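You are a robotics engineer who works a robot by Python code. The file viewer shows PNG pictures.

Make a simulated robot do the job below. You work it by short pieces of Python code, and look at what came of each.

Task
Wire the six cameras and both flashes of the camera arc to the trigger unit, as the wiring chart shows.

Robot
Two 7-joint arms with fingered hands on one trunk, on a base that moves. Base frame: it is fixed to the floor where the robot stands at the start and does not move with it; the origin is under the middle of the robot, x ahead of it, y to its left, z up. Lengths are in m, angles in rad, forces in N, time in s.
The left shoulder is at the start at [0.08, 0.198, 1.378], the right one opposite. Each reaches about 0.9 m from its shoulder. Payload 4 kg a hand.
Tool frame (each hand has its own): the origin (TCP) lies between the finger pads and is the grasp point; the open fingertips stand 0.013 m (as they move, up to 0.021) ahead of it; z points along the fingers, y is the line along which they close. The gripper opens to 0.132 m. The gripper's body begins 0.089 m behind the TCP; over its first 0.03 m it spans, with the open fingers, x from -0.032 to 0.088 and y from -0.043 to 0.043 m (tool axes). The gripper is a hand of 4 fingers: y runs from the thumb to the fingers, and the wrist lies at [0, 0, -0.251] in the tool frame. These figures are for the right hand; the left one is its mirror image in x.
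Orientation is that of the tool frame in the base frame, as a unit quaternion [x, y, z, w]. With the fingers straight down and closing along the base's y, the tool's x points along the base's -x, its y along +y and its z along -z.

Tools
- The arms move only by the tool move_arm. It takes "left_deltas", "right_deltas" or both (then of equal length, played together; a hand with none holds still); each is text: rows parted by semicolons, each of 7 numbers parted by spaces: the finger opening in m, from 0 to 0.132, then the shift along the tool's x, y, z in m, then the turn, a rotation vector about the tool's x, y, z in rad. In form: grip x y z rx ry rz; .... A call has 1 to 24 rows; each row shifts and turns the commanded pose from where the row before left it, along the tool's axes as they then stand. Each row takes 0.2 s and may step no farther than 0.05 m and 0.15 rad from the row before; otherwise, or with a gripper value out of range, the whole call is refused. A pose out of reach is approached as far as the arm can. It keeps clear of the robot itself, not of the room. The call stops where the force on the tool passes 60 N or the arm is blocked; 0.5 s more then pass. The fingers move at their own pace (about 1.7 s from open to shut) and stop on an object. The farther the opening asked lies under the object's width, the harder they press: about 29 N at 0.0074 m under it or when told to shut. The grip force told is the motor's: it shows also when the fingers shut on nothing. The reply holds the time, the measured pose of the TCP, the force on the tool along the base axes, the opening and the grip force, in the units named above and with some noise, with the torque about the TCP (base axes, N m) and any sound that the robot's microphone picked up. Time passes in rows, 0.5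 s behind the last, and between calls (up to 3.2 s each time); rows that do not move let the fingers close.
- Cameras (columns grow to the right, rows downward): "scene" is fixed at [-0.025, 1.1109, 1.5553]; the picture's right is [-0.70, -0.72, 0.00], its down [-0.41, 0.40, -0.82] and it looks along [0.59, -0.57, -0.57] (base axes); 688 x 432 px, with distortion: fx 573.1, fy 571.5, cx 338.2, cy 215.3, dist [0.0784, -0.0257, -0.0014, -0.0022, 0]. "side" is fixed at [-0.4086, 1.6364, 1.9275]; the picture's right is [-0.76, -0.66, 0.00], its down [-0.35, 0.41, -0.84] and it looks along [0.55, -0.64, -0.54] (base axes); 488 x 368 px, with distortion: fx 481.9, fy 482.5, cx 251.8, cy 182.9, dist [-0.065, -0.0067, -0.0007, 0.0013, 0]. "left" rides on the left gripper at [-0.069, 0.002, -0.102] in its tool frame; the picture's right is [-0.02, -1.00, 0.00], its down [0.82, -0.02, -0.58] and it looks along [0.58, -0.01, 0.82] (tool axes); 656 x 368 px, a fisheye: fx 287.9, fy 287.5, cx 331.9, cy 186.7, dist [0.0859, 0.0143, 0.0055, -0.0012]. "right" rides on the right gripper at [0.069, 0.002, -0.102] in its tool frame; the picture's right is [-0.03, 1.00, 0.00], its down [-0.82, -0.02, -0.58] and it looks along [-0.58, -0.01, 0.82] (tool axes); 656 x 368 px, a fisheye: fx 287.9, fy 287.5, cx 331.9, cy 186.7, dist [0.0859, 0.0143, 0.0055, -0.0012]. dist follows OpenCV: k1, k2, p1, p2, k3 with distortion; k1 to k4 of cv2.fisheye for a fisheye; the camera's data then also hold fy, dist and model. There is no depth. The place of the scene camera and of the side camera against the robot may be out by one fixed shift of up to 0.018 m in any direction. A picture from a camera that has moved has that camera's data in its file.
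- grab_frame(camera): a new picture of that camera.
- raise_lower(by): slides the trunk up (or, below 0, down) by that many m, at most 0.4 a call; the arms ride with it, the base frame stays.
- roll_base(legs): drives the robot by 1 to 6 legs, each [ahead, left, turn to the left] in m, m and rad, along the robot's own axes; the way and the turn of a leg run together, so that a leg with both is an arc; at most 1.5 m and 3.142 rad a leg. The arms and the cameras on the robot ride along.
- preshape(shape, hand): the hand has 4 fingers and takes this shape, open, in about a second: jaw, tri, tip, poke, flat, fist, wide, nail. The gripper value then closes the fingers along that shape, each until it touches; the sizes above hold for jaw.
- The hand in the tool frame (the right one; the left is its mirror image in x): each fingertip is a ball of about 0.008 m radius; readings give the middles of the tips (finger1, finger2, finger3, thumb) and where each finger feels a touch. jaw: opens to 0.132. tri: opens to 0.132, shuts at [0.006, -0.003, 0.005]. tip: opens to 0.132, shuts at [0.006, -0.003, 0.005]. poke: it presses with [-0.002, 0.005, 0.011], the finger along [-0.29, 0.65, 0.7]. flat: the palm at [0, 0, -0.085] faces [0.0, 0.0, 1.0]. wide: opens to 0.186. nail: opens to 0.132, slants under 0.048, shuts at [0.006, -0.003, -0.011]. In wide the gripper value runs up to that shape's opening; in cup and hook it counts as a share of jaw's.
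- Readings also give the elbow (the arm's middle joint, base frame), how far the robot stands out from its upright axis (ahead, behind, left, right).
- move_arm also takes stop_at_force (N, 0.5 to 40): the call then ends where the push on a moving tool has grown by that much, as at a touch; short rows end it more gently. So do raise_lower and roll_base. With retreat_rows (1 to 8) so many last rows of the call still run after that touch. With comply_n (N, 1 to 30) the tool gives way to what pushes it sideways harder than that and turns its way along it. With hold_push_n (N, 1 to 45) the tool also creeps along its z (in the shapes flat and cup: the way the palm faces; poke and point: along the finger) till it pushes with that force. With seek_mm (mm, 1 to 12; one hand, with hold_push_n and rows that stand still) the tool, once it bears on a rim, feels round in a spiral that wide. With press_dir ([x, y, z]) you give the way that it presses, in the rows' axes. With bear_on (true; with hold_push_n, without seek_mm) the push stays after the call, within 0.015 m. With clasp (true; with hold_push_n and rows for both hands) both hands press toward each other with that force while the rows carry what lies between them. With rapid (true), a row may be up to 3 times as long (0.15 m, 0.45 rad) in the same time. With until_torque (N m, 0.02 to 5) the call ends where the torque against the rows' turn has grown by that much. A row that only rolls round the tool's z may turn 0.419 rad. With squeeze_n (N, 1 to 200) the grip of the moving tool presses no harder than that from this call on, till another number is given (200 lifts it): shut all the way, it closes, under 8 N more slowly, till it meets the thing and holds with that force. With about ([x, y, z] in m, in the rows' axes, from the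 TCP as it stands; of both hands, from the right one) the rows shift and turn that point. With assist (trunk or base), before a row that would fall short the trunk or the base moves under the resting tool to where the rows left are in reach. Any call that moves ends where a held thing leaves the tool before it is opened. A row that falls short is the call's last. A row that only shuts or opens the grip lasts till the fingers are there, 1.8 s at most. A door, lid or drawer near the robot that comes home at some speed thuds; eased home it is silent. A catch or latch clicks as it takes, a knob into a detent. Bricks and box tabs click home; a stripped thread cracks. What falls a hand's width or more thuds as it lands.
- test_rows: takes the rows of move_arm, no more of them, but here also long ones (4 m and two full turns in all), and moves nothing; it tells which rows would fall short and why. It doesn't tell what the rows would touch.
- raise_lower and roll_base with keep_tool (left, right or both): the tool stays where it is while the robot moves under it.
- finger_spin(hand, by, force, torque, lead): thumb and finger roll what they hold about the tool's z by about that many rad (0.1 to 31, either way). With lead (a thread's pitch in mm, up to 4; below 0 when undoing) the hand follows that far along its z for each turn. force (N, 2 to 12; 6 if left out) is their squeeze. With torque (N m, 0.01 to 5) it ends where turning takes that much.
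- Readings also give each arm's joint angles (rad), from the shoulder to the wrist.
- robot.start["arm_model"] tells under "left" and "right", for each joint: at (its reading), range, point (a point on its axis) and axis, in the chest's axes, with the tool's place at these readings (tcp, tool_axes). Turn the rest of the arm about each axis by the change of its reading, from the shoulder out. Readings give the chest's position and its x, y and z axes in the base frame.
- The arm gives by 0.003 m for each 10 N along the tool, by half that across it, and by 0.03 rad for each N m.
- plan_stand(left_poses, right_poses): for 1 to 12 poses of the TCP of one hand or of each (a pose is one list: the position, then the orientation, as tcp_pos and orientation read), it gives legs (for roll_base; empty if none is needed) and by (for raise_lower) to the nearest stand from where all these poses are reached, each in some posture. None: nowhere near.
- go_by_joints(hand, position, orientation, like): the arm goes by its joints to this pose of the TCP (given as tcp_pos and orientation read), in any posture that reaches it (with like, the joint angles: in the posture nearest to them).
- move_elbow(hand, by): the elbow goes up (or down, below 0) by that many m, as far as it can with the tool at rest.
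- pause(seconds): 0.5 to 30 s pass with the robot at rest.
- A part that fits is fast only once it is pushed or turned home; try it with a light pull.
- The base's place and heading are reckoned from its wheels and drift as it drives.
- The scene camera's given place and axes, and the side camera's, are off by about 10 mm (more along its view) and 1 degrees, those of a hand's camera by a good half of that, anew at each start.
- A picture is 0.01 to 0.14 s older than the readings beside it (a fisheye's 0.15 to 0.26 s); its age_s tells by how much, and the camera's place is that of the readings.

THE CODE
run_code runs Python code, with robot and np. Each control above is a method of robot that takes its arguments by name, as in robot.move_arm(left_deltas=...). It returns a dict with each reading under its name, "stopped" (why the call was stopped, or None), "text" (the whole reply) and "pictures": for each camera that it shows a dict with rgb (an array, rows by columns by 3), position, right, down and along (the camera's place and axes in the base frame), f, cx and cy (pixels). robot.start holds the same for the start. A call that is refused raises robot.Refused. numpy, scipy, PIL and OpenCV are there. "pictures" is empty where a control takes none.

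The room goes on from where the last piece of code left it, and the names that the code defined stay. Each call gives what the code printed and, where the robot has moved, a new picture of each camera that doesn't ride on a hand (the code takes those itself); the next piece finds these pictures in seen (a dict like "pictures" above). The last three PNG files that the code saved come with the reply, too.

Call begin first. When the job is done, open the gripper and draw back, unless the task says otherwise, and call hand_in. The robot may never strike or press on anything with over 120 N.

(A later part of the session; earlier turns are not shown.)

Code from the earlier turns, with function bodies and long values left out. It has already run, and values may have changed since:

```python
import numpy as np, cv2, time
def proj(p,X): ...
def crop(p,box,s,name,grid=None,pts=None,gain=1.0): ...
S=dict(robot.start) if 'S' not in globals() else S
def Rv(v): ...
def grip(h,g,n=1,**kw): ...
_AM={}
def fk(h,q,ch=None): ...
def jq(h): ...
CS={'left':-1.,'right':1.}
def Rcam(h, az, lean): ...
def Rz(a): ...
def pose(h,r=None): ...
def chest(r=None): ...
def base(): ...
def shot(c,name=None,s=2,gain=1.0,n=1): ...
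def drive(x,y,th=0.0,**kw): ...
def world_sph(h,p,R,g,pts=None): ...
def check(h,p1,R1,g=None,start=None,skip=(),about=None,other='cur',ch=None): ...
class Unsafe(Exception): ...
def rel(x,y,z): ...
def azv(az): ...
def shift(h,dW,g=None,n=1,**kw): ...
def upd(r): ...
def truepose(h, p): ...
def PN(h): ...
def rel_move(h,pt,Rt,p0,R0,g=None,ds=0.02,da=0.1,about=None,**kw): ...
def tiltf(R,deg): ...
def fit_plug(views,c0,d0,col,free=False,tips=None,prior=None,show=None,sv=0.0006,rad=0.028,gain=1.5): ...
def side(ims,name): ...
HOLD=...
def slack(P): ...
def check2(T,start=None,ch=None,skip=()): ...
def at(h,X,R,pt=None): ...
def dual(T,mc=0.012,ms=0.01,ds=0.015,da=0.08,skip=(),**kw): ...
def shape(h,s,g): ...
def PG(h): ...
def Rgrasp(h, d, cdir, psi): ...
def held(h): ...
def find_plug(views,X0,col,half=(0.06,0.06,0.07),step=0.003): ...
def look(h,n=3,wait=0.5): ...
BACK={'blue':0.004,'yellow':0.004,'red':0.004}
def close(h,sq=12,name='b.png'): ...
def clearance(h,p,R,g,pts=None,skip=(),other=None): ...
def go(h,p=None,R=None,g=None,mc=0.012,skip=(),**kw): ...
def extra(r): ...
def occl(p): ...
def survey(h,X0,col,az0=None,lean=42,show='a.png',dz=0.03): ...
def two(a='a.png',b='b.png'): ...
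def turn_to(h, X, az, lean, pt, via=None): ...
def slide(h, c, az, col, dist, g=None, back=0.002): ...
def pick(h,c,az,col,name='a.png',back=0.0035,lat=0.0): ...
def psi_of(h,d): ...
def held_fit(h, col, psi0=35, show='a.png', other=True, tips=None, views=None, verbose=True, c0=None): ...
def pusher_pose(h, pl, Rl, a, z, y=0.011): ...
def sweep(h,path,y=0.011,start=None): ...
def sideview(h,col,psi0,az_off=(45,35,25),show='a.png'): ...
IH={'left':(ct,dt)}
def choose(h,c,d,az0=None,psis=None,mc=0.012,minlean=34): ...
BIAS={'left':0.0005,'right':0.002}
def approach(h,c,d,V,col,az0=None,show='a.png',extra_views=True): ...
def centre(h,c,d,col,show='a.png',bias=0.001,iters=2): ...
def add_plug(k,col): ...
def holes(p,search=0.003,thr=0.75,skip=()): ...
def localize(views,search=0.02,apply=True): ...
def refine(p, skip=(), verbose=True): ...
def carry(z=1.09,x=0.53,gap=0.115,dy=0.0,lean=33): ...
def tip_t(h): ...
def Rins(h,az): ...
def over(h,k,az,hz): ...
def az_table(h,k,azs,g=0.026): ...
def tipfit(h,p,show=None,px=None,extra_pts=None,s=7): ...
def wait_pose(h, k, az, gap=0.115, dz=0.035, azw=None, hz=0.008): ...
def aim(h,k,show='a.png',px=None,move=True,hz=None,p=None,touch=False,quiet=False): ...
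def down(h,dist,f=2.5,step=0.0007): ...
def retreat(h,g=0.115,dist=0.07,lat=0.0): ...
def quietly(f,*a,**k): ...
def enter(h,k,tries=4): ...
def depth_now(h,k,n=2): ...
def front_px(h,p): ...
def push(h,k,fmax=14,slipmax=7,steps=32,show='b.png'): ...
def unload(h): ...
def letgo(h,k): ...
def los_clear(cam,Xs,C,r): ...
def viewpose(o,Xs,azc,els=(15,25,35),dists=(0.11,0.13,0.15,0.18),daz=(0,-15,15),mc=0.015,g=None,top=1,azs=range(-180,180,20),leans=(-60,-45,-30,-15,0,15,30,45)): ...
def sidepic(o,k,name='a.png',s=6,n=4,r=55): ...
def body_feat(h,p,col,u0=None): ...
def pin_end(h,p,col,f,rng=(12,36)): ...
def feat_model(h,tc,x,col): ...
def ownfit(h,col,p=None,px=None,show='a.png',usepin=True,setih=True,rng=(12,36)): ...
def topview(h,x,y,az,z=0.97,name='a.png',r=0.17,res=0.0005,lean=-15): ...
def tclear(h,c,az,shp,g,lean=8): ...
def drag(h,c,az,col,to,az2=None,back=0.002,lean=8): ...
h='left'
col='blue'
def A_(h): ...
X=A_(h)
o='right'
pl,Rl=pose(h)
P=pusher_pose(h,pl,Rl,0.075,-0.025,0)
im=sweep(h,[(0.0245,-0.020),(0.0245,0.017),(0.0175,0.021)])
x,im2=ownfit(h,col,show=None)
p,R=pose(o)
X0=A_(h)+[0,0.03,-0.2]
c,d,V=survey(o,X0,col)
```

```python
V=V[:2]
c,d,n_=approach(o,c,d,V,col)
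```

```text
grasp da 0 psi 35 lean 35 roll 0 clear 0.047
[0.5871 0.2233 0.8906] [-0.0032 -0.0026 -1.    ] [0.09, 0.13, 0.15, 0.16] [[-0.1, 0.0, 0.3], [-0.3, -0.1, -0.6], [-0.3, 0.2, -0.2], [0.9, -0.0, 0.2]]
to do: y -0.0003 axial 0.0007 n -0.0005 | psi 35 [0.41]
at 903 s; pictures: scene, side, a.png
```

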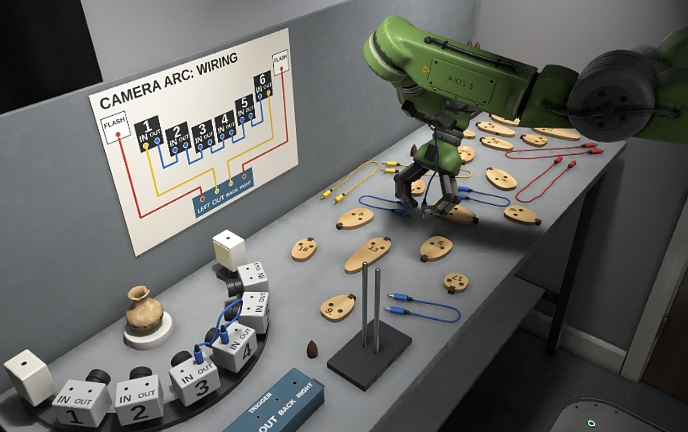

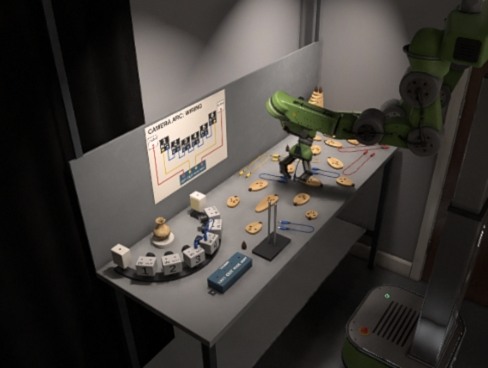

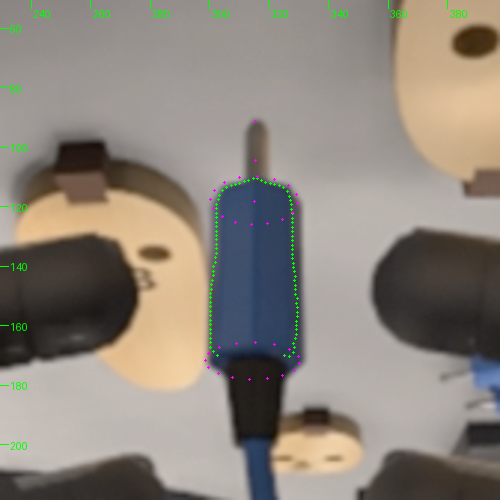

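```python
p=close(o); x,im=ownfit(o,col,show='a.png'); two(); print(IH[o])
```

```text
held True ff 11.3
left touch [[-0.0141, 0.0049, -0.0018], [-0.0141, -0.0058, -0.002]] offset cam-side -0.0039 z 0.0089
right touch [[0.0199, 0.005, -0.0109], [0.0191, -0.0071, -0.0109]] offset cam-side 0.0015 z -0.0001
right own: psi 36.6 side 0.9 s 2.1 n -0.2 y -1.4 | vf 112.5 vb 173.2 w 23.6 30.7 end [313.1  91. ] sc 0.52 res [-0.7  0.3  0.3 -0.   0.1  0.1]
(array([ 0.0192, -0.0005, -0.0091]), array([0.5966, 0.0157, 0.8023]))
at 910 s; pictures: scene, side, a.png
```

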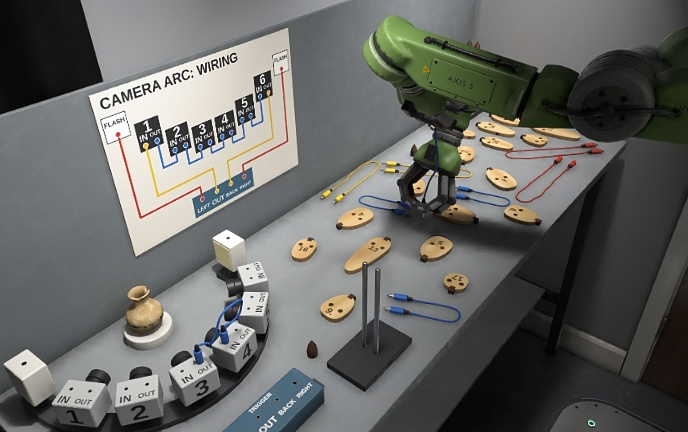

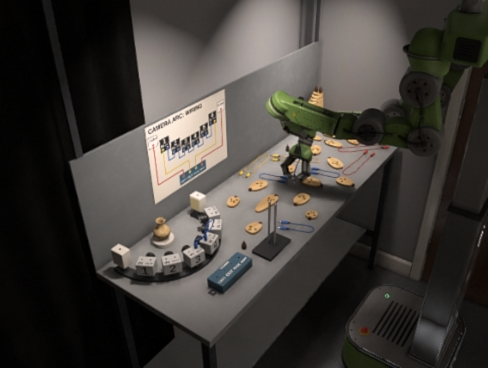

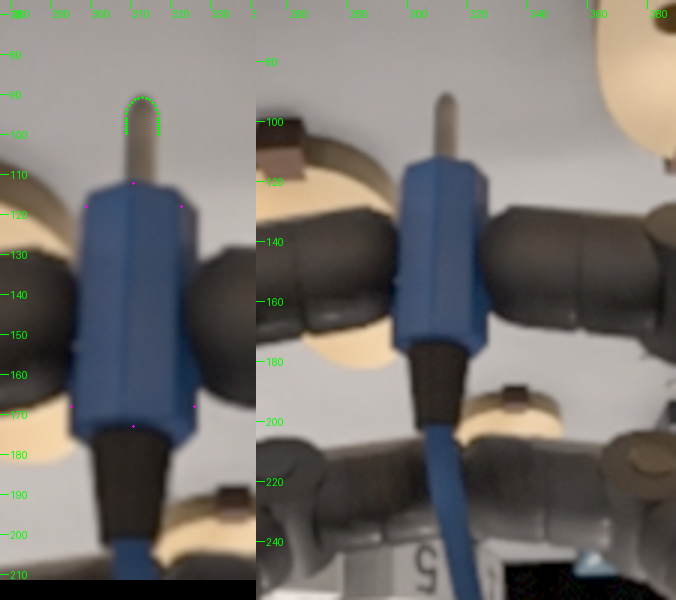

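```python
src='''
def toff(h,n=6):
    T=[]
    for i in range(n):
        upd(robot.pause(seconds=0.5)); t=S.get(h+'_touch')
        if t and t[0] and t[3]: T.append([t[0],t[3]])
    if not T: return None
    m=np.mean(T,(0,1)); x=CS[h]*m[0]-0.018; z=m[2]+0.0108; ps=np.radians(psi_of(h,IH[h][1]))
    return x*np.cos(ps)-z*np.sin(ps),x,z
def close(h,sq=12):
    grip(h,0.0,n=1,squeeze_n=5); grip(h,0.0,n=3); grip(h,0.0,n=4,squeeze_n=sq)
    ok=held(h); t=toff(h) if ok else None
    print('held',ok,'ff',S[h+'_finger_force'],'touch n,x,z mm',None if t is None else np.round(np.array(t)*1000,1))
    if ok: HOLD[h]='nail'
    return t
def regrip(h,dn,da=0.0):
    p,R=pose(h); d=R@IH[h][1]; n_=np.cross(R[:,1],d)*CS[h]; n_/=np.linalg.norm(n_)
    grip(h,0.018); grip(h,0.028); HOLD[h]=None; shift(h,n_*dn-d*da,n=2); upd(robot.pause(seconds=2.5)); return close(h)
'''
open('lib27.py','w').write(src); exec(src)
t=regrip(o,0.0025,0.0012); x,im=ownfit(o,col,show='a.png')
```

```text
held True ff 12.1 touch n,x,z mm [-1.3  0.5  2.8]
right own: psi 33.8 side -0.9 s 2.4 n -0.4 y -0.8 | vf 113.5 vb 171.6 w 23.4 28.3 end [312.5  92.7] sc 0.52 res [-2.8  0.5  0.6  0.   0.1  0. ]
at 922 s; pictures: scene, side, a.png
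```

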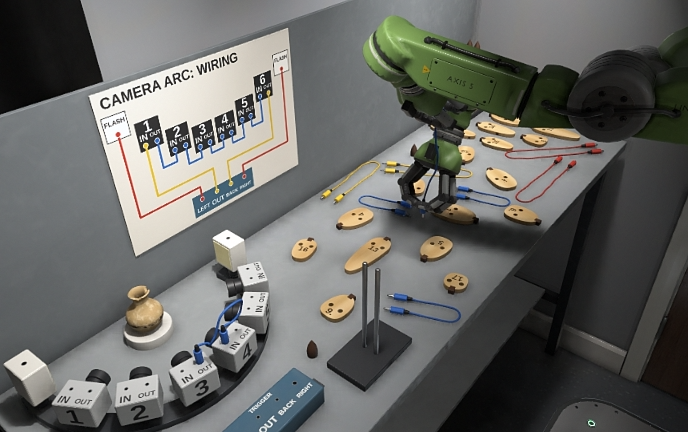

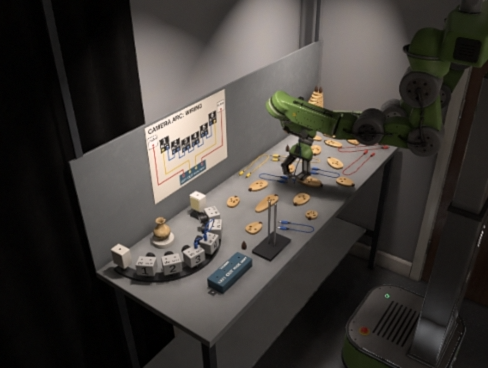

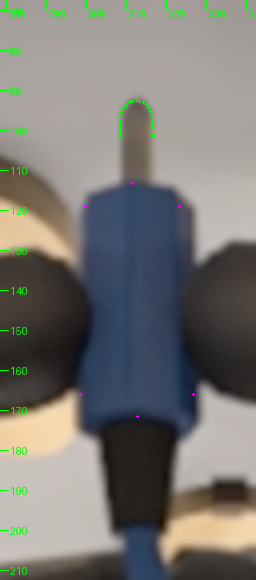

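```python
src=open('lib25.py').read().replace("rng=(12,36)):\n    p=p or","rng=(12,36),n0=None):\n    n0=TN.get(h,0.) if n0 is None else n0\n    p=p or").replace("x[3]/0.8","(x[3]-n0)/0.7").replace("FT={}","if 'FT' not in globals(): FT={}; TN={}\nif 'TN' not in globals(): TN={}")
open('lib25.py','w').write(src); exec(src); TN['right']=-1.3
Rl=pose(h)[1]; Ro=pose(o)[1]; Al=A_(h); Ao=A_(o); print(Al,Ao,slack({k_:pose(k_) for k_ in HOLD}))
y0=0.21
T1={h:at(h,[0.58,y0+0.03,1.12],Rl,PN(h)),o:at(o,[0.58,y0-0.05,0.97],Ro,PN(o))}
T2={h:at(h,[0.58,y0+0.04,1.08],Rl,PN(h)),o:at(o,[0.58,y0-0.065,1.08],tiltf(Rcam(o,-90,42),3),PN(o))}
T3={h:at(h,[0.58,y0+0.03,1.02],Rl,PN(h)),o:at(o,[0.58,y0-0.055,1.14],tiltf(Rcam(o,-90,48),5),PN(o))}
st=None
for T in (T1,T2,T3):
    r=check2(T,start=st); print(r[:4]); st=r[4]
```

```text
[0.5724 0.2027 1.1192] [0.5857 0.22   0.8941] -0.0702268122179252
(np.float64(0.0583), 'other', np.float64(0.0001), np.float64(-0.0565))
(np.float64(0.0552), 'other', np.float64(0.0001), np.float64(-0.0055))
(np.float64(0.0698), 'other', np.float64(0.0), np.float64(-0.0831))
at 922 s; pictures: none, as the robot has not moved
```

```python
T2={h:at(h,[0.58,y0+0.025,1.10],Rl,PN(h)),o:at(o,[0.58,y0-0.06,1.12],tiltf(Rcam(o,-90,45),5),PN(o))}
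dual(T1,ms=-0.08); dual(T2,ms=-0.03)
print(held(h),held(o),toff(o,3))
a=shot(h,n=2); b=shot(o,n=2); side([crop(a,(150,0,500,368),1.7,None,gain=1.4),crop(b,(150,0,500,368),1.7,None,gain=1.4)],'a.png')
```

```text
dual ok clear 0.058 other slack -0.057 {'left': 0.0018, 'right': 0.0011} ff 12.2 12.4
dual ok clear 0.039 other slack -0.004 {'left': 0.0014, 'right': 0.0005} ff 12.4 12.0
True True (np.float64(-0.001536932253071685), np.float64(0.0006833333333333344), np.float64(0.003783333333333334))
at 928 s; pictures: scene, side, a.png
```

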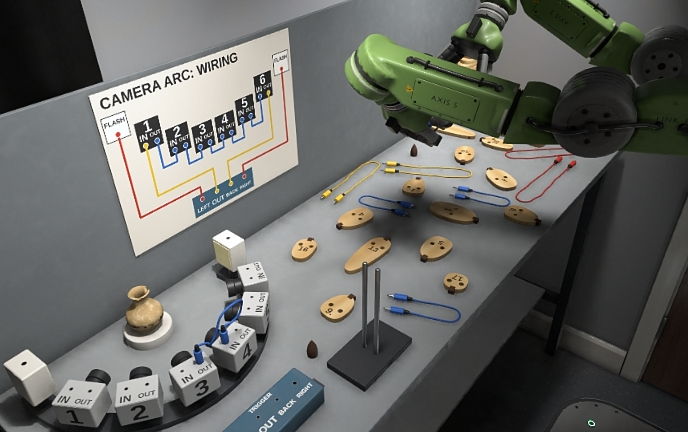

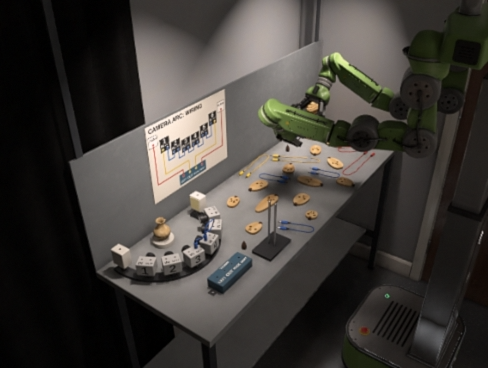

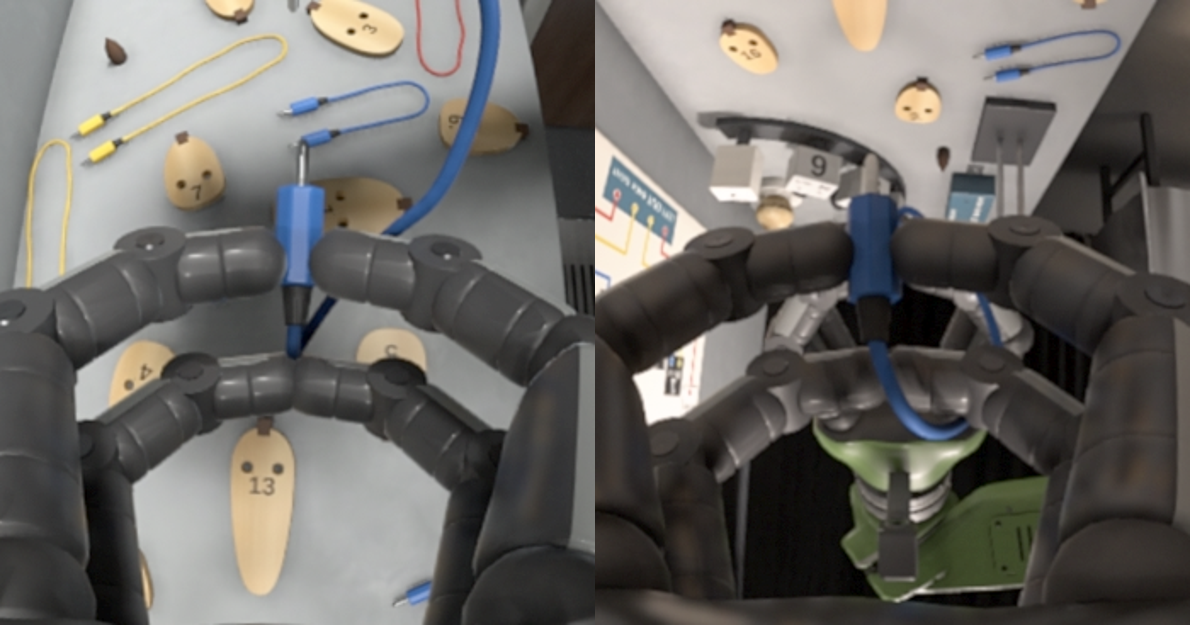

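```python
grip(h,0.02); grip(h,0.045,n=3); HOLD[h]=None
p,R=pose(h); go(h,p+[0,0.07,0.02],quiet=True); grip(h,0.03)
print(held(o),toff(o,3))
turn_to(h,[0.57,y0+0.13,1.08],180,15,PN(h))
turn_to(h,[0.57,y0+0.11,1.02],95,40,PN(h))
X0=A_(o)+[0,0.03,-0.15]
c,d,V=survey(h,X0,col)
```

```text
True (np.float64(-0.0012086540252590052), np.float64(0.0009333333333333346), np.float64(0.0035666666666666668))
found [0.5422 0.1911 1.0315] thick 0.0023 2
Traceback (most recent call last):
  File "code118", line 7, in <module>
    c,d,V=survey(h,X0,col)
          ~~~~~~^^^^^^^^^^
Unsafe: no plug found
at 949 s; pictures: scene, side
```

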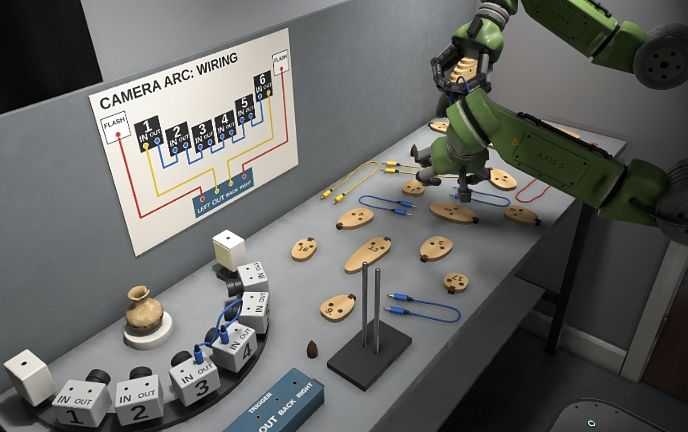

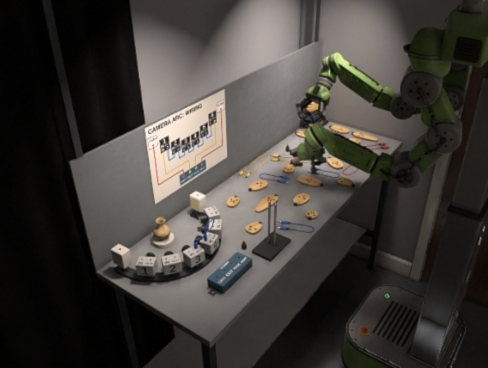

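```python
a=shot(h,n=2); b=shot(o,n=2); crop(a,(0,0,656,368),1.8,'a.png',grid=50,gain=1.4); print(A_(h),A_(o))
```

```text
[0.5152 0.2562 0.9991] [0.5796 0.15   1.1197]
at 949 s; pictures: a.png
```

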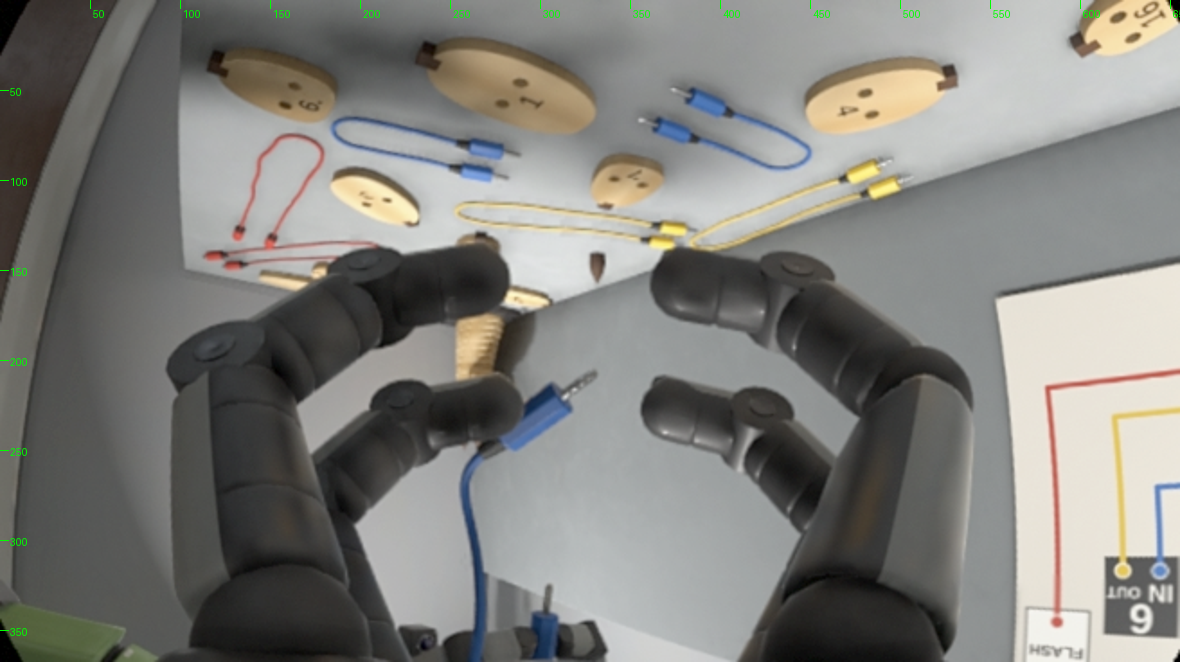

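```python
a0=a
go(h,*at(h,[0.56,0.30,1.05],Rcam(h,95,42),PN(h)),quiet=True); a1=look(h)
X=find_plug([a0,a1],[0.56,0.19,1.02],col)
c,d,V=survey(h,X,col,dz=0.04)
c,d,info=fit_plug(V[:2]+[a1],c,[0.6,0.3,-0.6],col,show='a.png'); V=V[:2]+[a1]; print(c,d,info)
```

```text
found [0.5484 0.1981 1.022 ] thick 0.0053 7
found [0.5443 0.1926 1.0217] thick 0.0055 13
[0.5455 0.1967 1.022 ] [ 0.4526  0.6762 -0.5813] {'r': 0.00594, 'L': 0.02395, 'use': [0, 1, 2], 'med': [0.13, 0.26, 0.36], 'off': [[-0.7, 0.3, 0.8], [1.0, 0.3, -0.1], [-0.0, -0.5, -0.5]]}
[0.5458 0.1939 1.0213] [ 0.4556  0.7035 -0.5454] {'r': 0.00596, 'L': 0.02394, 'use': [0, 1, 2], 'med': [0.16, 0.23, 0.18], 'off': [[0.7, -0.6, 0.9], [1.0, 0.3, 0.1], [-1.3, 0.4, -0.8]]}
at 955 s; pictures: scene, side, a.png
```

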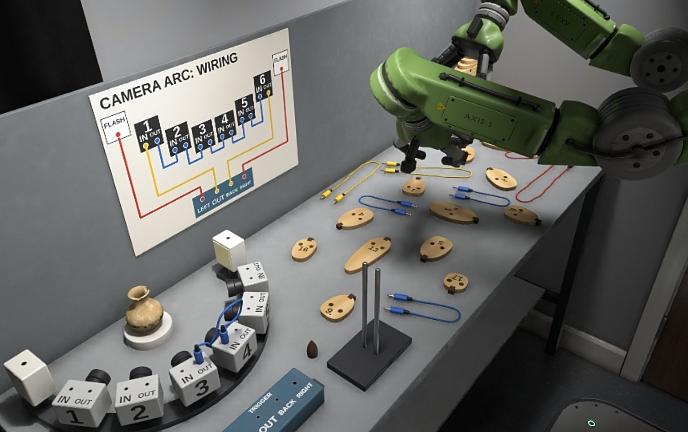

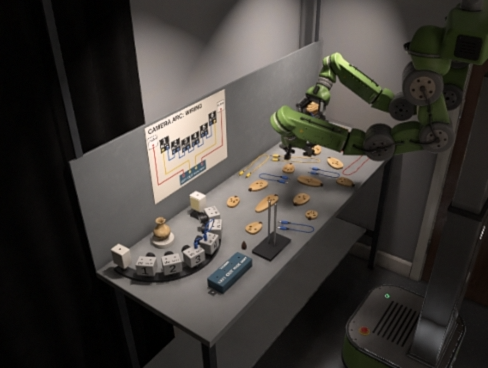

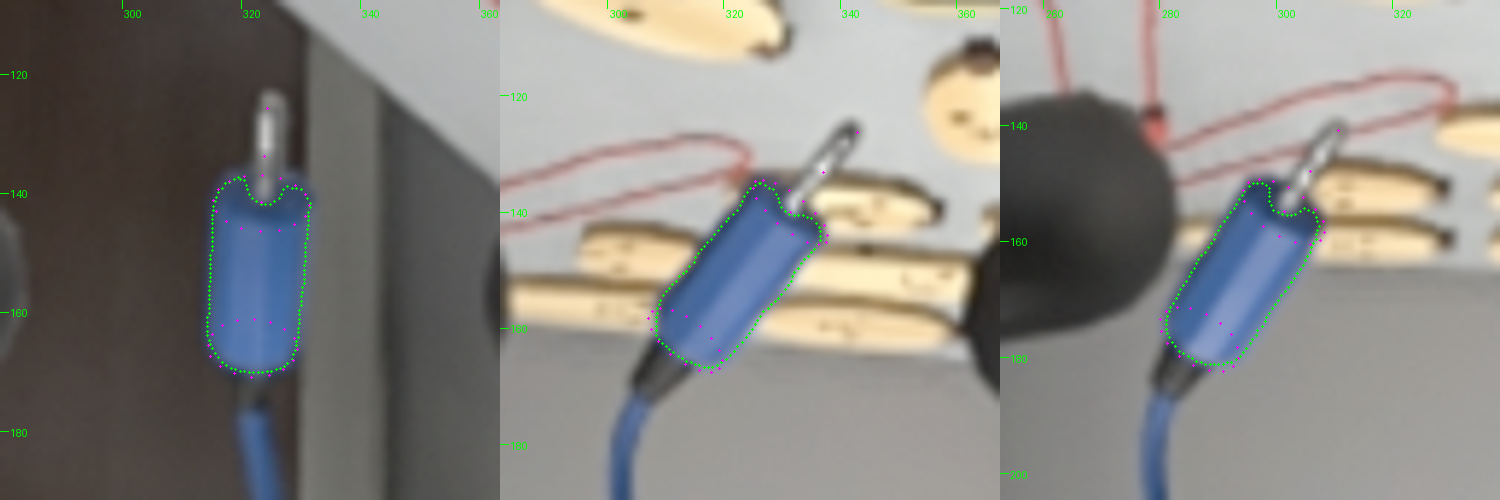

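```python
Ao=A_(o); po,Ro=pose(o); ch=chest(); print(ch[0],base())
for yaw in (-30,-45,-60,-75):
  for X in ([0.66,0.22,1.14],[0.70,0.18,1.14]):
    Q=Rz(np.radians(yaw)); X=np.array(X); R1=tiltf(Rcam(o,-90+yaw,45),5); P1=at(o,X,R1,PN(o)); k1=check(o,*P1,other=None)
    oth=world_sph(o,*P1,0.008,fk(o,k1[3],ch)[2]); c1=X+Q@(c-Ao); d1=Q@d; az=np.degrees(np.arctan2(d1[1],d1[0]))+180
    R=Rgrasp(h,d1,azv(az)*0.5+[0,0,-0.8],32); n1=np.cross(R[:,1],d1)*CS[h]
    P2=at(h,c1-d1*0.004,R,PN(h)); P0=at(h,A_(h),Rcam(h,az,20),PN(h)); k0=check(h,*P0,other=None)
    k2=check(h,*P2,start=(*P0,k0[3]),other=None); cl=clearance(h,*P2,0.03,fk(h,k2[3],ch)[2],(),oth)
    print(yaw,X,'holder',round(k1[0],3),k1[1],round(k1[2],4),'| az %.0f'%az,R[:,2].round(2),round(k2[0],3),k2[1],round(k2[2],4),k2[3].round(2),round(cl[0],3),cl[1])
```

```text
[0.0521 0.1011 1.4246] [0.0528 0.1008 0.0047]
-30 [0.66 0.22 1.14] holder 0.158 panel 0.0 | az 207 [ 0.89  0.46 -0.02] 0.148 table 0.0 [-0.42 -0.39  0.79  1.08 -1.34 -1.04  0.38] 0.042 other
-30 [0.7  0.18 1.14] holder 0.118 panel 0.0 | az 207 [ 0.89  0.46 -0.02] 0.148 table 0.0 [-0.47 -0.18  0.74  0.9  -1.33 -1.1   0.43] 0.042 other
-45 [0.66 0.22 1.14] holder 0.166 panel 0.0 | az 192 [ 0.98  0.21 -0.02] 0.148 table 0.0002 [-0.25 -0.34  0.48  1.42 -1.42 -0.53  0.13] 0.042 other
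-45 [0.7  0.18 1.14] holder 0.126 panel 0.0 | az 192 [ 0.98  0.21 -0.02] 0.148 table 0.0001 [-0.33 -0.19  0.5   1.23 -1.43 -0.62  0.19] 0.042 other
-60 [0.66 0.22 1.14] holder 0.171 panel 0.0 | az 177 [ 1.   -0.05 -0.02] 0.148 table 0.0002 [-0.05 -0.45  0.72  1.24 -0.    0.05 -1.6 ] 0.042 other
-60 [0.7  0.18 1.14] holder 0.131 panel 0.0 | az 177 [ 1.   -0.05 -0.02] 0.147 panel 0.0002 [-0.16  0.    0.05  1.55 -1.08 -0.14 -0.42] 0.042 other
-75 [0.66 0.22 1.14] holder 0.177 panel 0.0 | az 162 [ 0.95 -0.31 -0.02] 0.148 table 0.0002 [ 0.12 -0.23  0.43  1.37  1.67 -0.5  -2.99] 0.042 other
-75 [0.7  0.18 1.14] holder 0.137 panel 0.0 | az 162 [ 0.95 -0.31 -0.02] 0.125 panel 0.0001 [-0.   -0.05  0.28  1.34  1.61 -0.36 -3.  ] 0.042 other
at 955 s; pictures: none, as the robot has not moved
```

```python
src='''
def nrm_(h,R,d):
    n=np.cross(R[:,1],d)*CS[h]; return n/np.linalg.norm(n)
def approach2(h,c,d,V,col,R,show='a.png',so=0.075,bias=None,angs=(40,-40)):
    bias=BIAS[h] if bias is None else bias; bk=BACK[col]; psi=np.degrees(np.arccos(R[:,2]@d)); V=list(V); n_=nrm_(h,R,d)
    go(h,*at(h,c-d*bk+n_*so,R,PN(h)),quiet=True); V.append(look(h,wait=1.0))
    for ang in angs:
        for sc in (1,0.7,0.5):
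            Q=Rv(d*np.radians(ang*sc))
            try: go(h,*at(h,c-d*bk+Q@n_*so,Q@R,PN(h)),quiet=True); V.append(look(h)); break
            except Unsafe as ex: pass
    c,d,info=fit_plug(V,c,d,col); R=Rgrasp(h,d,n_,psi); n_=nrm_(h,R,d)
    go(h,*at(h,c-d*bk+n_*0.06,R,PN(h)),quiet=True,g=0.044); V.append(look(h))
    c,d,info=fit_plug(V,c,d,col,show=show); print(c,d,info['med'],info['off'])
    if max(info['med'])>0.8: raise Unsafe('bad fit')
    R=Rgrasp(h,d,n_,psi); n_=nrm_(h,R,d)
    p0,R0=truepose(h,V[-1]); p0=p0+np.array(info['off'][-1])*0.001
    c1=check(h,*at(h,c-d*bk,R,PN(h)))
    if c1[0]<0.008 or c1[2]>0.002: raise Unsafe('final approach '+str(c1[:3]))
    rel_move(h,*at(h,c-d*bk+n_*bias,R,PN(h)),p0,R0,ds=0.006); grip(h,0.03)
    return centre(h,c,d,col,show,bias)
BIAS.update(right=0.004,left=0.001)
'''
open('lib28.py','w').write(src); exec(src)
go(h,*at(h,[0.52,0.34,1.06],Rcam(h,130,30),PN(h)),quiet=True)
yaw=-30; Q=Rz(np.radians(yaw)); X=np.array([0.66,0.22,1.14]); go(o,*at(o,X,tiltf(Rcam(o,-90+yaw,45),5),PN(o)),quiet=True,ds=0.01,da=0.05)
c1=X+Q@(c-Ao); d1=Q@d; print(c1,d1)
go(h,*at(h,[0.53,0.30,1.02],Rcam(h,200,30),PN(h)),quiet=True)
go(h,*at(h,c1+azv(207)*0.11+[0,0,-0.01],Rcam(h,207,65),PN(h)),quiet=True)
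a=look(h,wait=1.5); crop(a,(0,0,656,368),1.8,'a.png',grid=50,gain=1.4,pts=proj(a,np.array([c1,c1+d1*0.026]))); print(jq(h).round(2),held(o))
```

```text
Traceback (most recent call last):
  File "code122", line 25, in <module>
    go(h,*at(h,[0.52,0.34,1.06],Rcam(h,130,30),PN(h)),quiet=True)
    ~~^^^^^^^^^^^^^^^^^^^^^^^^^^^^^^^^^^^^^^^^^^^^^^^^^^^^^^^^^^^
Unsafe: left clearance 0.0033 to trunk, ik err 0.0000 q [ 0.36 -0.65  1.48  1.11  1.24 -2.14 -1.94]
at 955 s; pictures: none, as the robot has not moved
```

```python
go(h,*at(h,[0.57,0.32,1.06],Rcam(h,140,30),PN(h)),quiet=True)
yaw=-30; Q=Rz(np.radians(yaw)); X=np.array([0.66,0.20,1.14]); go(o,*at(o,X,tiltf(Rcam(o,-90+yaw,45),5),PN(o)),quiet=True,ds=0.01,da=0.05)
c1=X+Q@(c-Ao); d1=Q@d; print(c1,d1)
go(h,*at(h,[0.55,0.27,1.02],Rcam(h,200,30),PN(h)),quiet=True)
go(h,*at(h,c1+azv(207)*0.11+[0,0,-0.01],Rcam(h,207,65),PN(h)),quiet=True)
a=look(h,wait=1.5); crop(a,(0,0,656,368),1.8,'a.png',grid=50,gain=1.4,pts=proj(a,np.array([c1,c1+d1*0.026]))); print(jq(h).round(2),held(o))
```

```text
[0.6527 0.2545 1.0399] [ 0.7463  0.3815 -0.5454]
[-0.68 -0.69  1.12  1.24 -0.64 -1.48  0.14] True
at 965 s; pictures: scene, side, a.png
```

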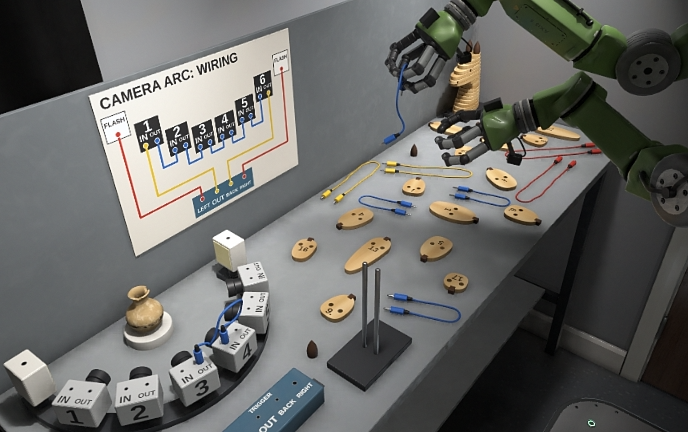

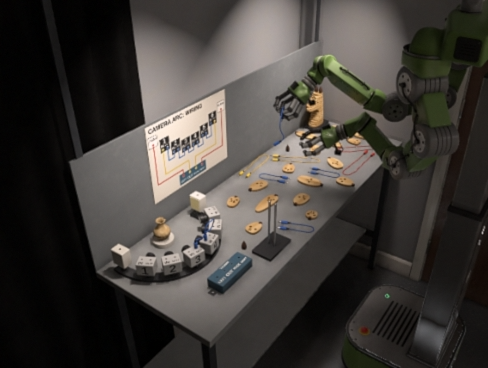

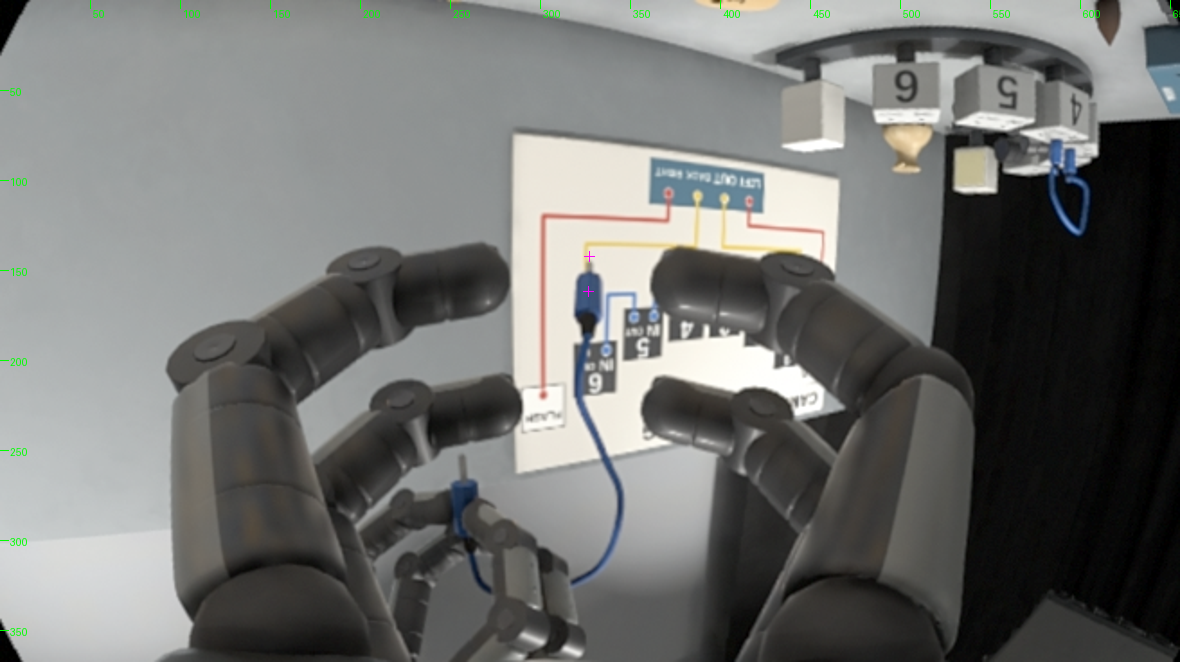

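```python
R=Rgrasp(h,d1,azv(207)*0.5+[0,0,-0.8],34)
c,d,n_=approach2(h,c1,d1,[a],col,R)
```

```text
[0.6546 0.2566 1.0439] [ 0.7181  0.3753 -0.5861] [0.12, 0.11, 0.11, 0.22, 0.21] [[-0.4, 0.8, 0.2], [1.3, -0.8, -1.0], [0.1, 0.6, 0.1], [-0.5, -0.2, 1.1], [-0.1, 0.4, -0.1]]
to do: y -0.0003 axial 0.0012 n -0.0005 | psi 34 [0.22]
at 982 s; pictures: scene, side, a.png
```

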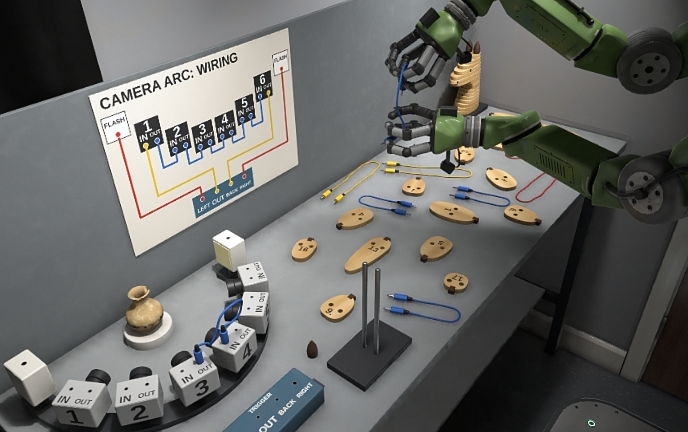

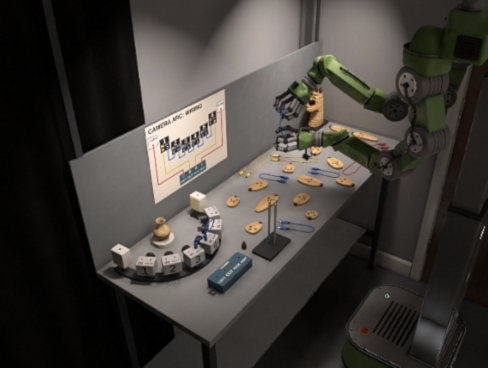

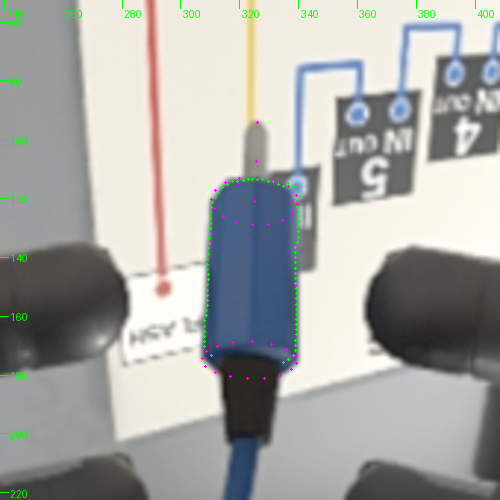

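```python
t=close(h); TN[h]=t[0]*1000; x,im=ownfit(h,col,show='a.png'); crop(shot(h,n=2),(180,60,480,368),1.9,'b.png',gain=1.4); two()
```

```text
held True ff 5.2 touch n,x,z mm [ 1.9  2.1 -0.3]
left own: psi 32.4 side -0.8 s 2.9 n 1.7 y -0.7 | vf 113.8 vb 173.4 w 29.0 32.8 end [327.2  94. ] sc 0.46 res [-1.2  0.4  0.5  0.8 -2.7  0.4]
at 988 s; pictures: scene, side, a.png
```

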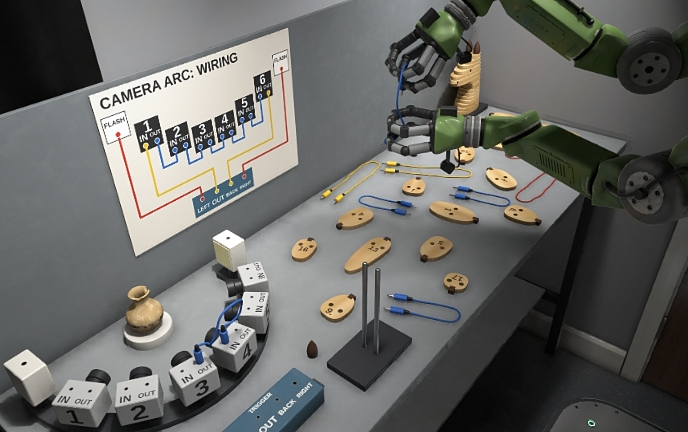

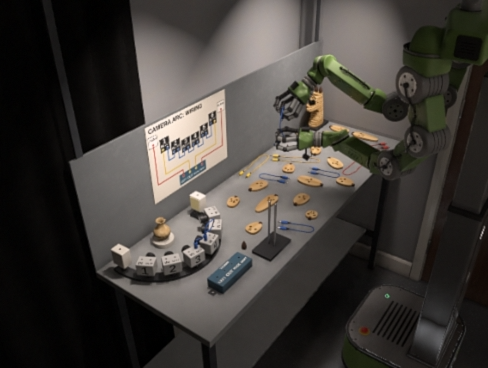

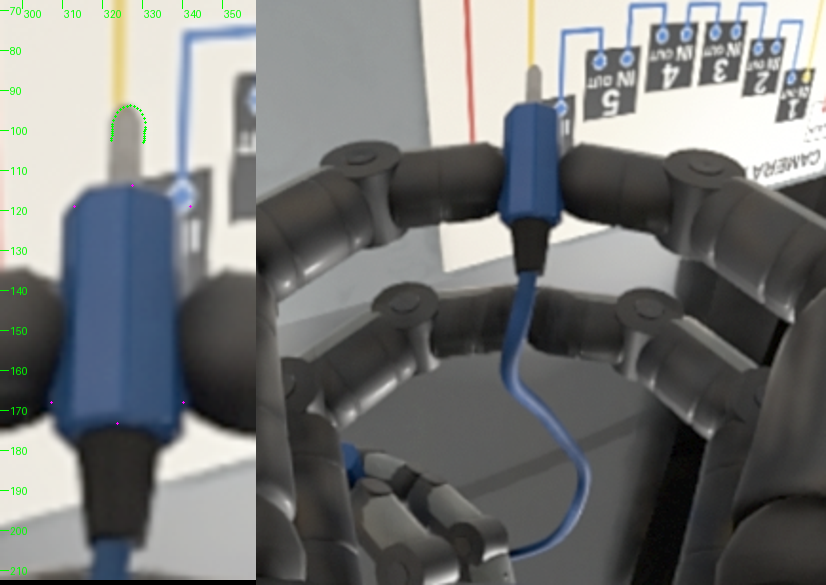

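```python
t=regrip(h,0.003,0.0008); TN[h]=t[0]*1000; x,im=ownfit(h,col,show='a.png'); crop(shot(h,n=2),(180,60,480,368),1.9,'b.png',gain=1.4); two()
```

```text
held True ff 12.5 touch n,x,z mm [-1.5  0.6  3.7]
left own: psi 31.1 side 0.1 s 2.3 n -1.9 y -0.7 | vf 121.6 vb 178.4 w 25.1 28.2 end [326.3 101.1] sc 0.53 res [-3.6  0.5  0.7 -0.  -0.  -0.1]
at 1000 s; pictures: scene, side, a.png
```

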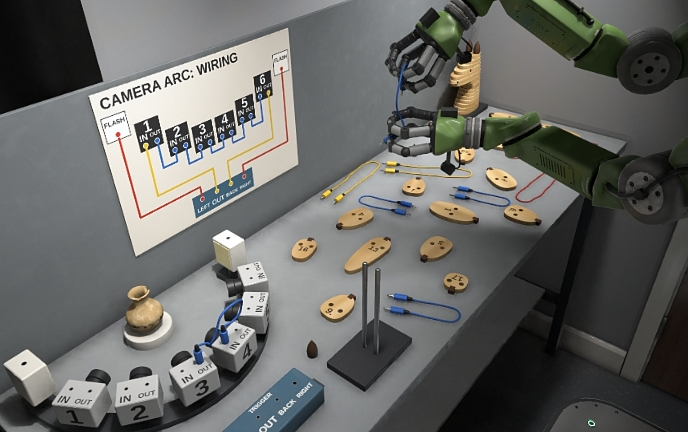

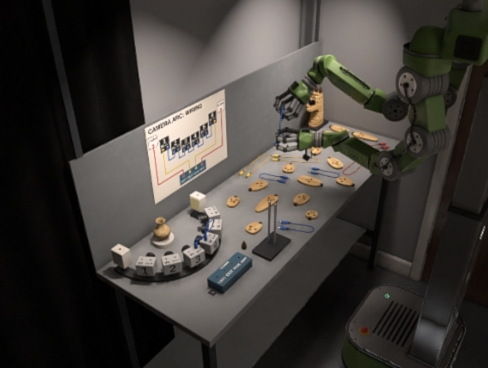

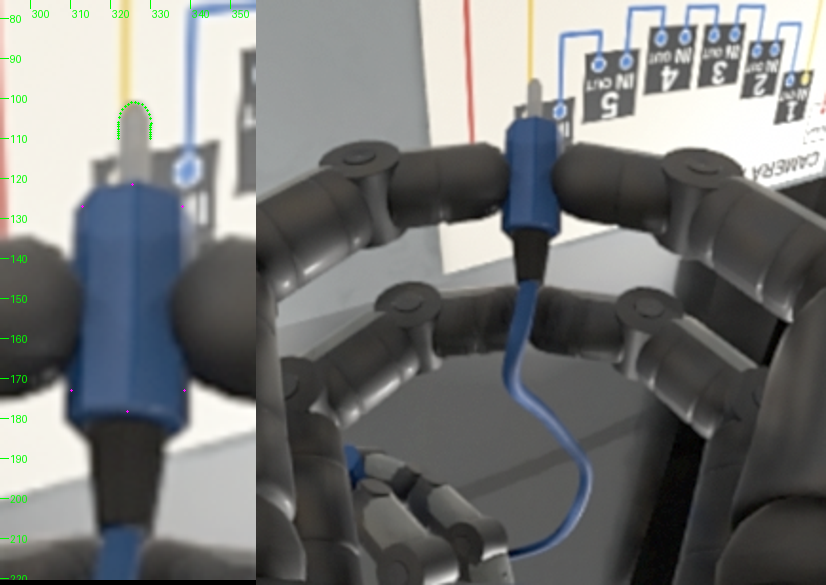

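```python
T1={h:at(h,[0.63,0.265,1.07],Rcam(h,165,60),PN(h)),o:at(o,[0.63,0.17,1.125],tiltf(Rcam(o,-105,42),3),PN(o))}
T2={h:at(h,[0.60,0.23,1.09],Rcam(h,125,40),PN(h)),o:at(o,[0.61,0.12,1.11],Rcam(o,-100,36),PN(o))}
T3=carry(z=1.10,x=0.54)
st=None; print(slack({k_:pose(k_) for k_ in HOLD}))
for T in (T1,T2,T3):
    r=check2(T,start=st); print(r[:4]); st=r[4]
for T in (T1,T2,T3): dual(T,ms=0.0)
a=shot(h,n=2); b=shot(o,n=2); side([crop(a,(150,0,500,368),1.5,None,gain=1.4),crop(b,(150,0,500,368),1.5,None,gain=1.4)],'a.png')
```

```text
0.013414207030556582
(np.float64(0.01), 'other', np.float64(0.0002), np.float64(0.0166))
(np.float64(0.009), 'other', np.float64(0.0001), np.float64(0.0318))
(np.float64(0.0229), 'other', np.float64(0.0002), np.float64(0.0508))
Traceback (most recent call last):
  File "code127", line 7, in <module>
    for T in (T1,T2,T3): dual(T,ms=0.0)
                         ~~~~^^^^^^^^^^
Unsafe: clear 0.0100 other ik 0.0002 slack 0.017 q [ 0.06 -0.95  1.66  0.93  0.66 -0.77 -1.91] [-0.27  0.17  0.8   1.13  1.25 -1.97 -1.8 ]
at 1000 s; pictures: none, as the robot has not moved
```

```python
T1={h:at(h,[0.63,0.275,1.065],Rcam(h,165,63),PN(h)),o:at(o,[0.635,0.16,1.125],tiltf(Rcam(o,-105,45),3),PN(o))}
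T2={h:at(h,[0.60,0.235,1.09],Rcam(h,125,43),PN(h)),o:at(o,[0.615,0.115,1.11],Rcam(o,-100,38),PN(o))}
st=None
for T in (T1,T2,T3):
    r=check2(T,start=st); print(r[:4]); st=r[4]
for T in (T1,T2,T3): dual(T,ms=0.0)
a=shot(h,n=2); b=shot(o,n=2); side([crop(a,(150,0,500,368),1.5,None,gain=1.4),crop(b,(150,0,500,368),1.5,None,gain=1.4)],'a.png')
```

```text
(np.float64(0.0197), 'other', np.float64(0.0002), np.float64(0.0089))
(np.float64(0.0283), 'other', np.float64(0.0002), np.float64(0.0123))
(np.float64(0.0317), 'other', np.float64(0.0002), np.float64(0.0411))
dual ok clear 0.020 other slack 0.009 {'left': 0.0006, 'right': 0.0023} ff 11.8 11.4
   >> stopped in row 3 (left hand): the arm was blocked (arm near the robot's body); the commanded pose is now the measured one
Traceback (most recent call last):
  File "code128", line 6, in <module>
    for T in (T1,T2,T3): dual(T,ms=0.0)
                         ~~~~^^^^^^^^^^
Unsafe: stopped: stopped in row 3 (left hand): the arm was blocked (arm near the robot's body); the commanded pose is now the measured one
at 1005 s; pictures: scene, side
```

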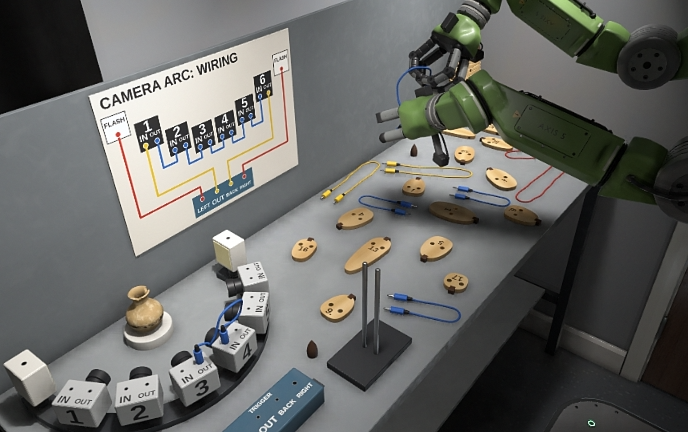

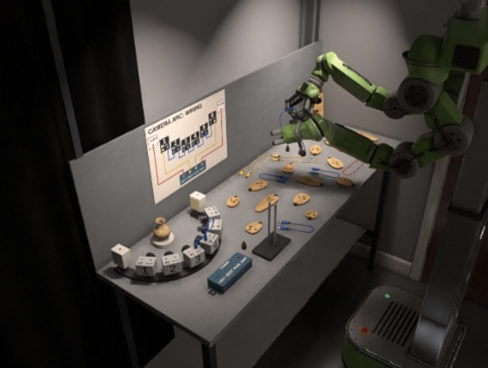

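```python
cc,Ac=chest()
for hh in (h,o):
    pts=fk(hh,jq(hh),chest())[2]; print(hh,jq(hh).round(2),A_(hh),[(Ac.T@(x-cc)).round(3) for x in pts[[1,2,3,5]]],S[hh+'_elbow'] if hh+'_elbow' in S else None,held(hh))
print(_AM['left'][5]); print([k for k in S])
```

```text
left [ 0.12 -0.79  1.38  1.24  0.82 -1.06 -1.91] [0.6245 0.2684 1.0712] [array([0.079, 0.197, 0.   ]), array([-0.04 ,  0.182, -0.118]), array([ 0.083,  0.198, -0.237]), array([ 0.385,  0.235, -0.194])] [0.0914, 0.3026, 1.1618] True
right [-0.22  0.1   0.98  1.01  1.32 -1.99 -1.84] [0.6324 0.1536 1.1221] [array([ 0.079, -0.198,  0.   ]), array([ 0.095, -0.194, -0.167]), array([ 0.257, -0.159, -0.213]), array([ 0.533, -0.098, -0.093])] [0.2981, -0.0338, 1.1839] True
[[-1.8675  1.8675]
 [-1.1519  2.1642]
 [-0.4538  1.6581]
 [ 0.0349  2.5656]
 [-2.8623  2.8623]
 [-2.8623  2.8623]
 [-3.002   3.002 ]]
['stopped', 'text', 't', 'left_tcp_pos', 'left_orientation', 'left_wrist_force', 'left_moment', 'left_gripper_width', 'left_finger_force', 'left_shape', 'left_fingertips', 'left_joint angles', 'left_elbow', 'right_tcp_pos', 'right_orientation', 'right_wrist_force', 'right_moment', 'right_gripper_width', 'right_finger_force', 'right_shape', 'right_fingertips', 'right_joint angles', 'right_elbow', 'trunk travel left (down, up)', 'robot x, y, heading', 'stands out', 'chest position', 'chest axes', 'pictures', 'arm_model', 'left_mean force', 'right_mean force', "left joints allow a turn about the tool's z of", 'left hand out of reach, approached as far as the arm can', 'right hand out of reach, approached as far as the arm can', "right joints allow a turn about the tool's z of", 'stopped in row 13 (left hand)', 'stopped in row 4 (left hand)', 'stopped in row 7 (left hand)', 'stopped in row 1 (right hand)', 'stops so far',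 'stopped in row 2 (left hand)', 'stopped in row 10 (right hand)', 'stopped in row 9 (left hand)', 'stopped in row 8 (left hand)', 'stopped in row 7 (right hand)', 'stopped in row 9 (right hand)', 'stopped in row 16 (right hand)', 'heard', 'stopped in row 11 (left hand)', 'stopped in row 6 (left hand)', 'stopped in row 5 (left hand)', 'stopped in row 10 (left hand)', 'left_touch', 'right_touch', 'stopped in row 3 (left hand)']
at 1005 s; pictures: none, as the robot has not moved
```

```python
def elbow(h,by):
    r=upd(robot.move_elbow(hand=h,by=by)); extra(r); cc,Ac=chest(); pts=fk(h,jq(h),chest())[2]
    print(h,jq(h).round(2),'j3',(Ac.T@(pts[2]-cc)).round(3),'elbow',(Ac.T@(pts[3]-cc)).round(3))
elbow(h,0.05); print(A_(h),held(h))
st=None
for T in (T2,T3):
    r=check2(T,start=st); st=r[4]; print(r[:4],st[h][2].round(2),(Ac.T@(fk(h,st[h][2],chest())[2][2]-cc)).round(3))
```

```text
>> left hand out of reach, approached as far as the arm can: row 1
left [ 0.13 -0.8   1.38  1.22  0.83 -1.04 -1.94] j3 [-0.04   0.182 -0.117] elbow [ 0.082  0.197 -0.237]
[0.6242 0.2688 1.071 ] True
(np.float64(0.0266), 'other', np.float64(0.0001), np.float64(0.0189)) [ 0.16 -0.48  1.55  0.85  1.25 -1.87 -1.98] [ 0.003  0.185 -0.143]
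(np.float64(0.0317), 'other', np.float64(0.0001), np.float64(0.0411)) [-0.05 -0.12  1.51  0.53  1.38 -2.23 -2.04] [ 0.06   0.198 -0.161]
at 1006 s; pictures: scene, side
```

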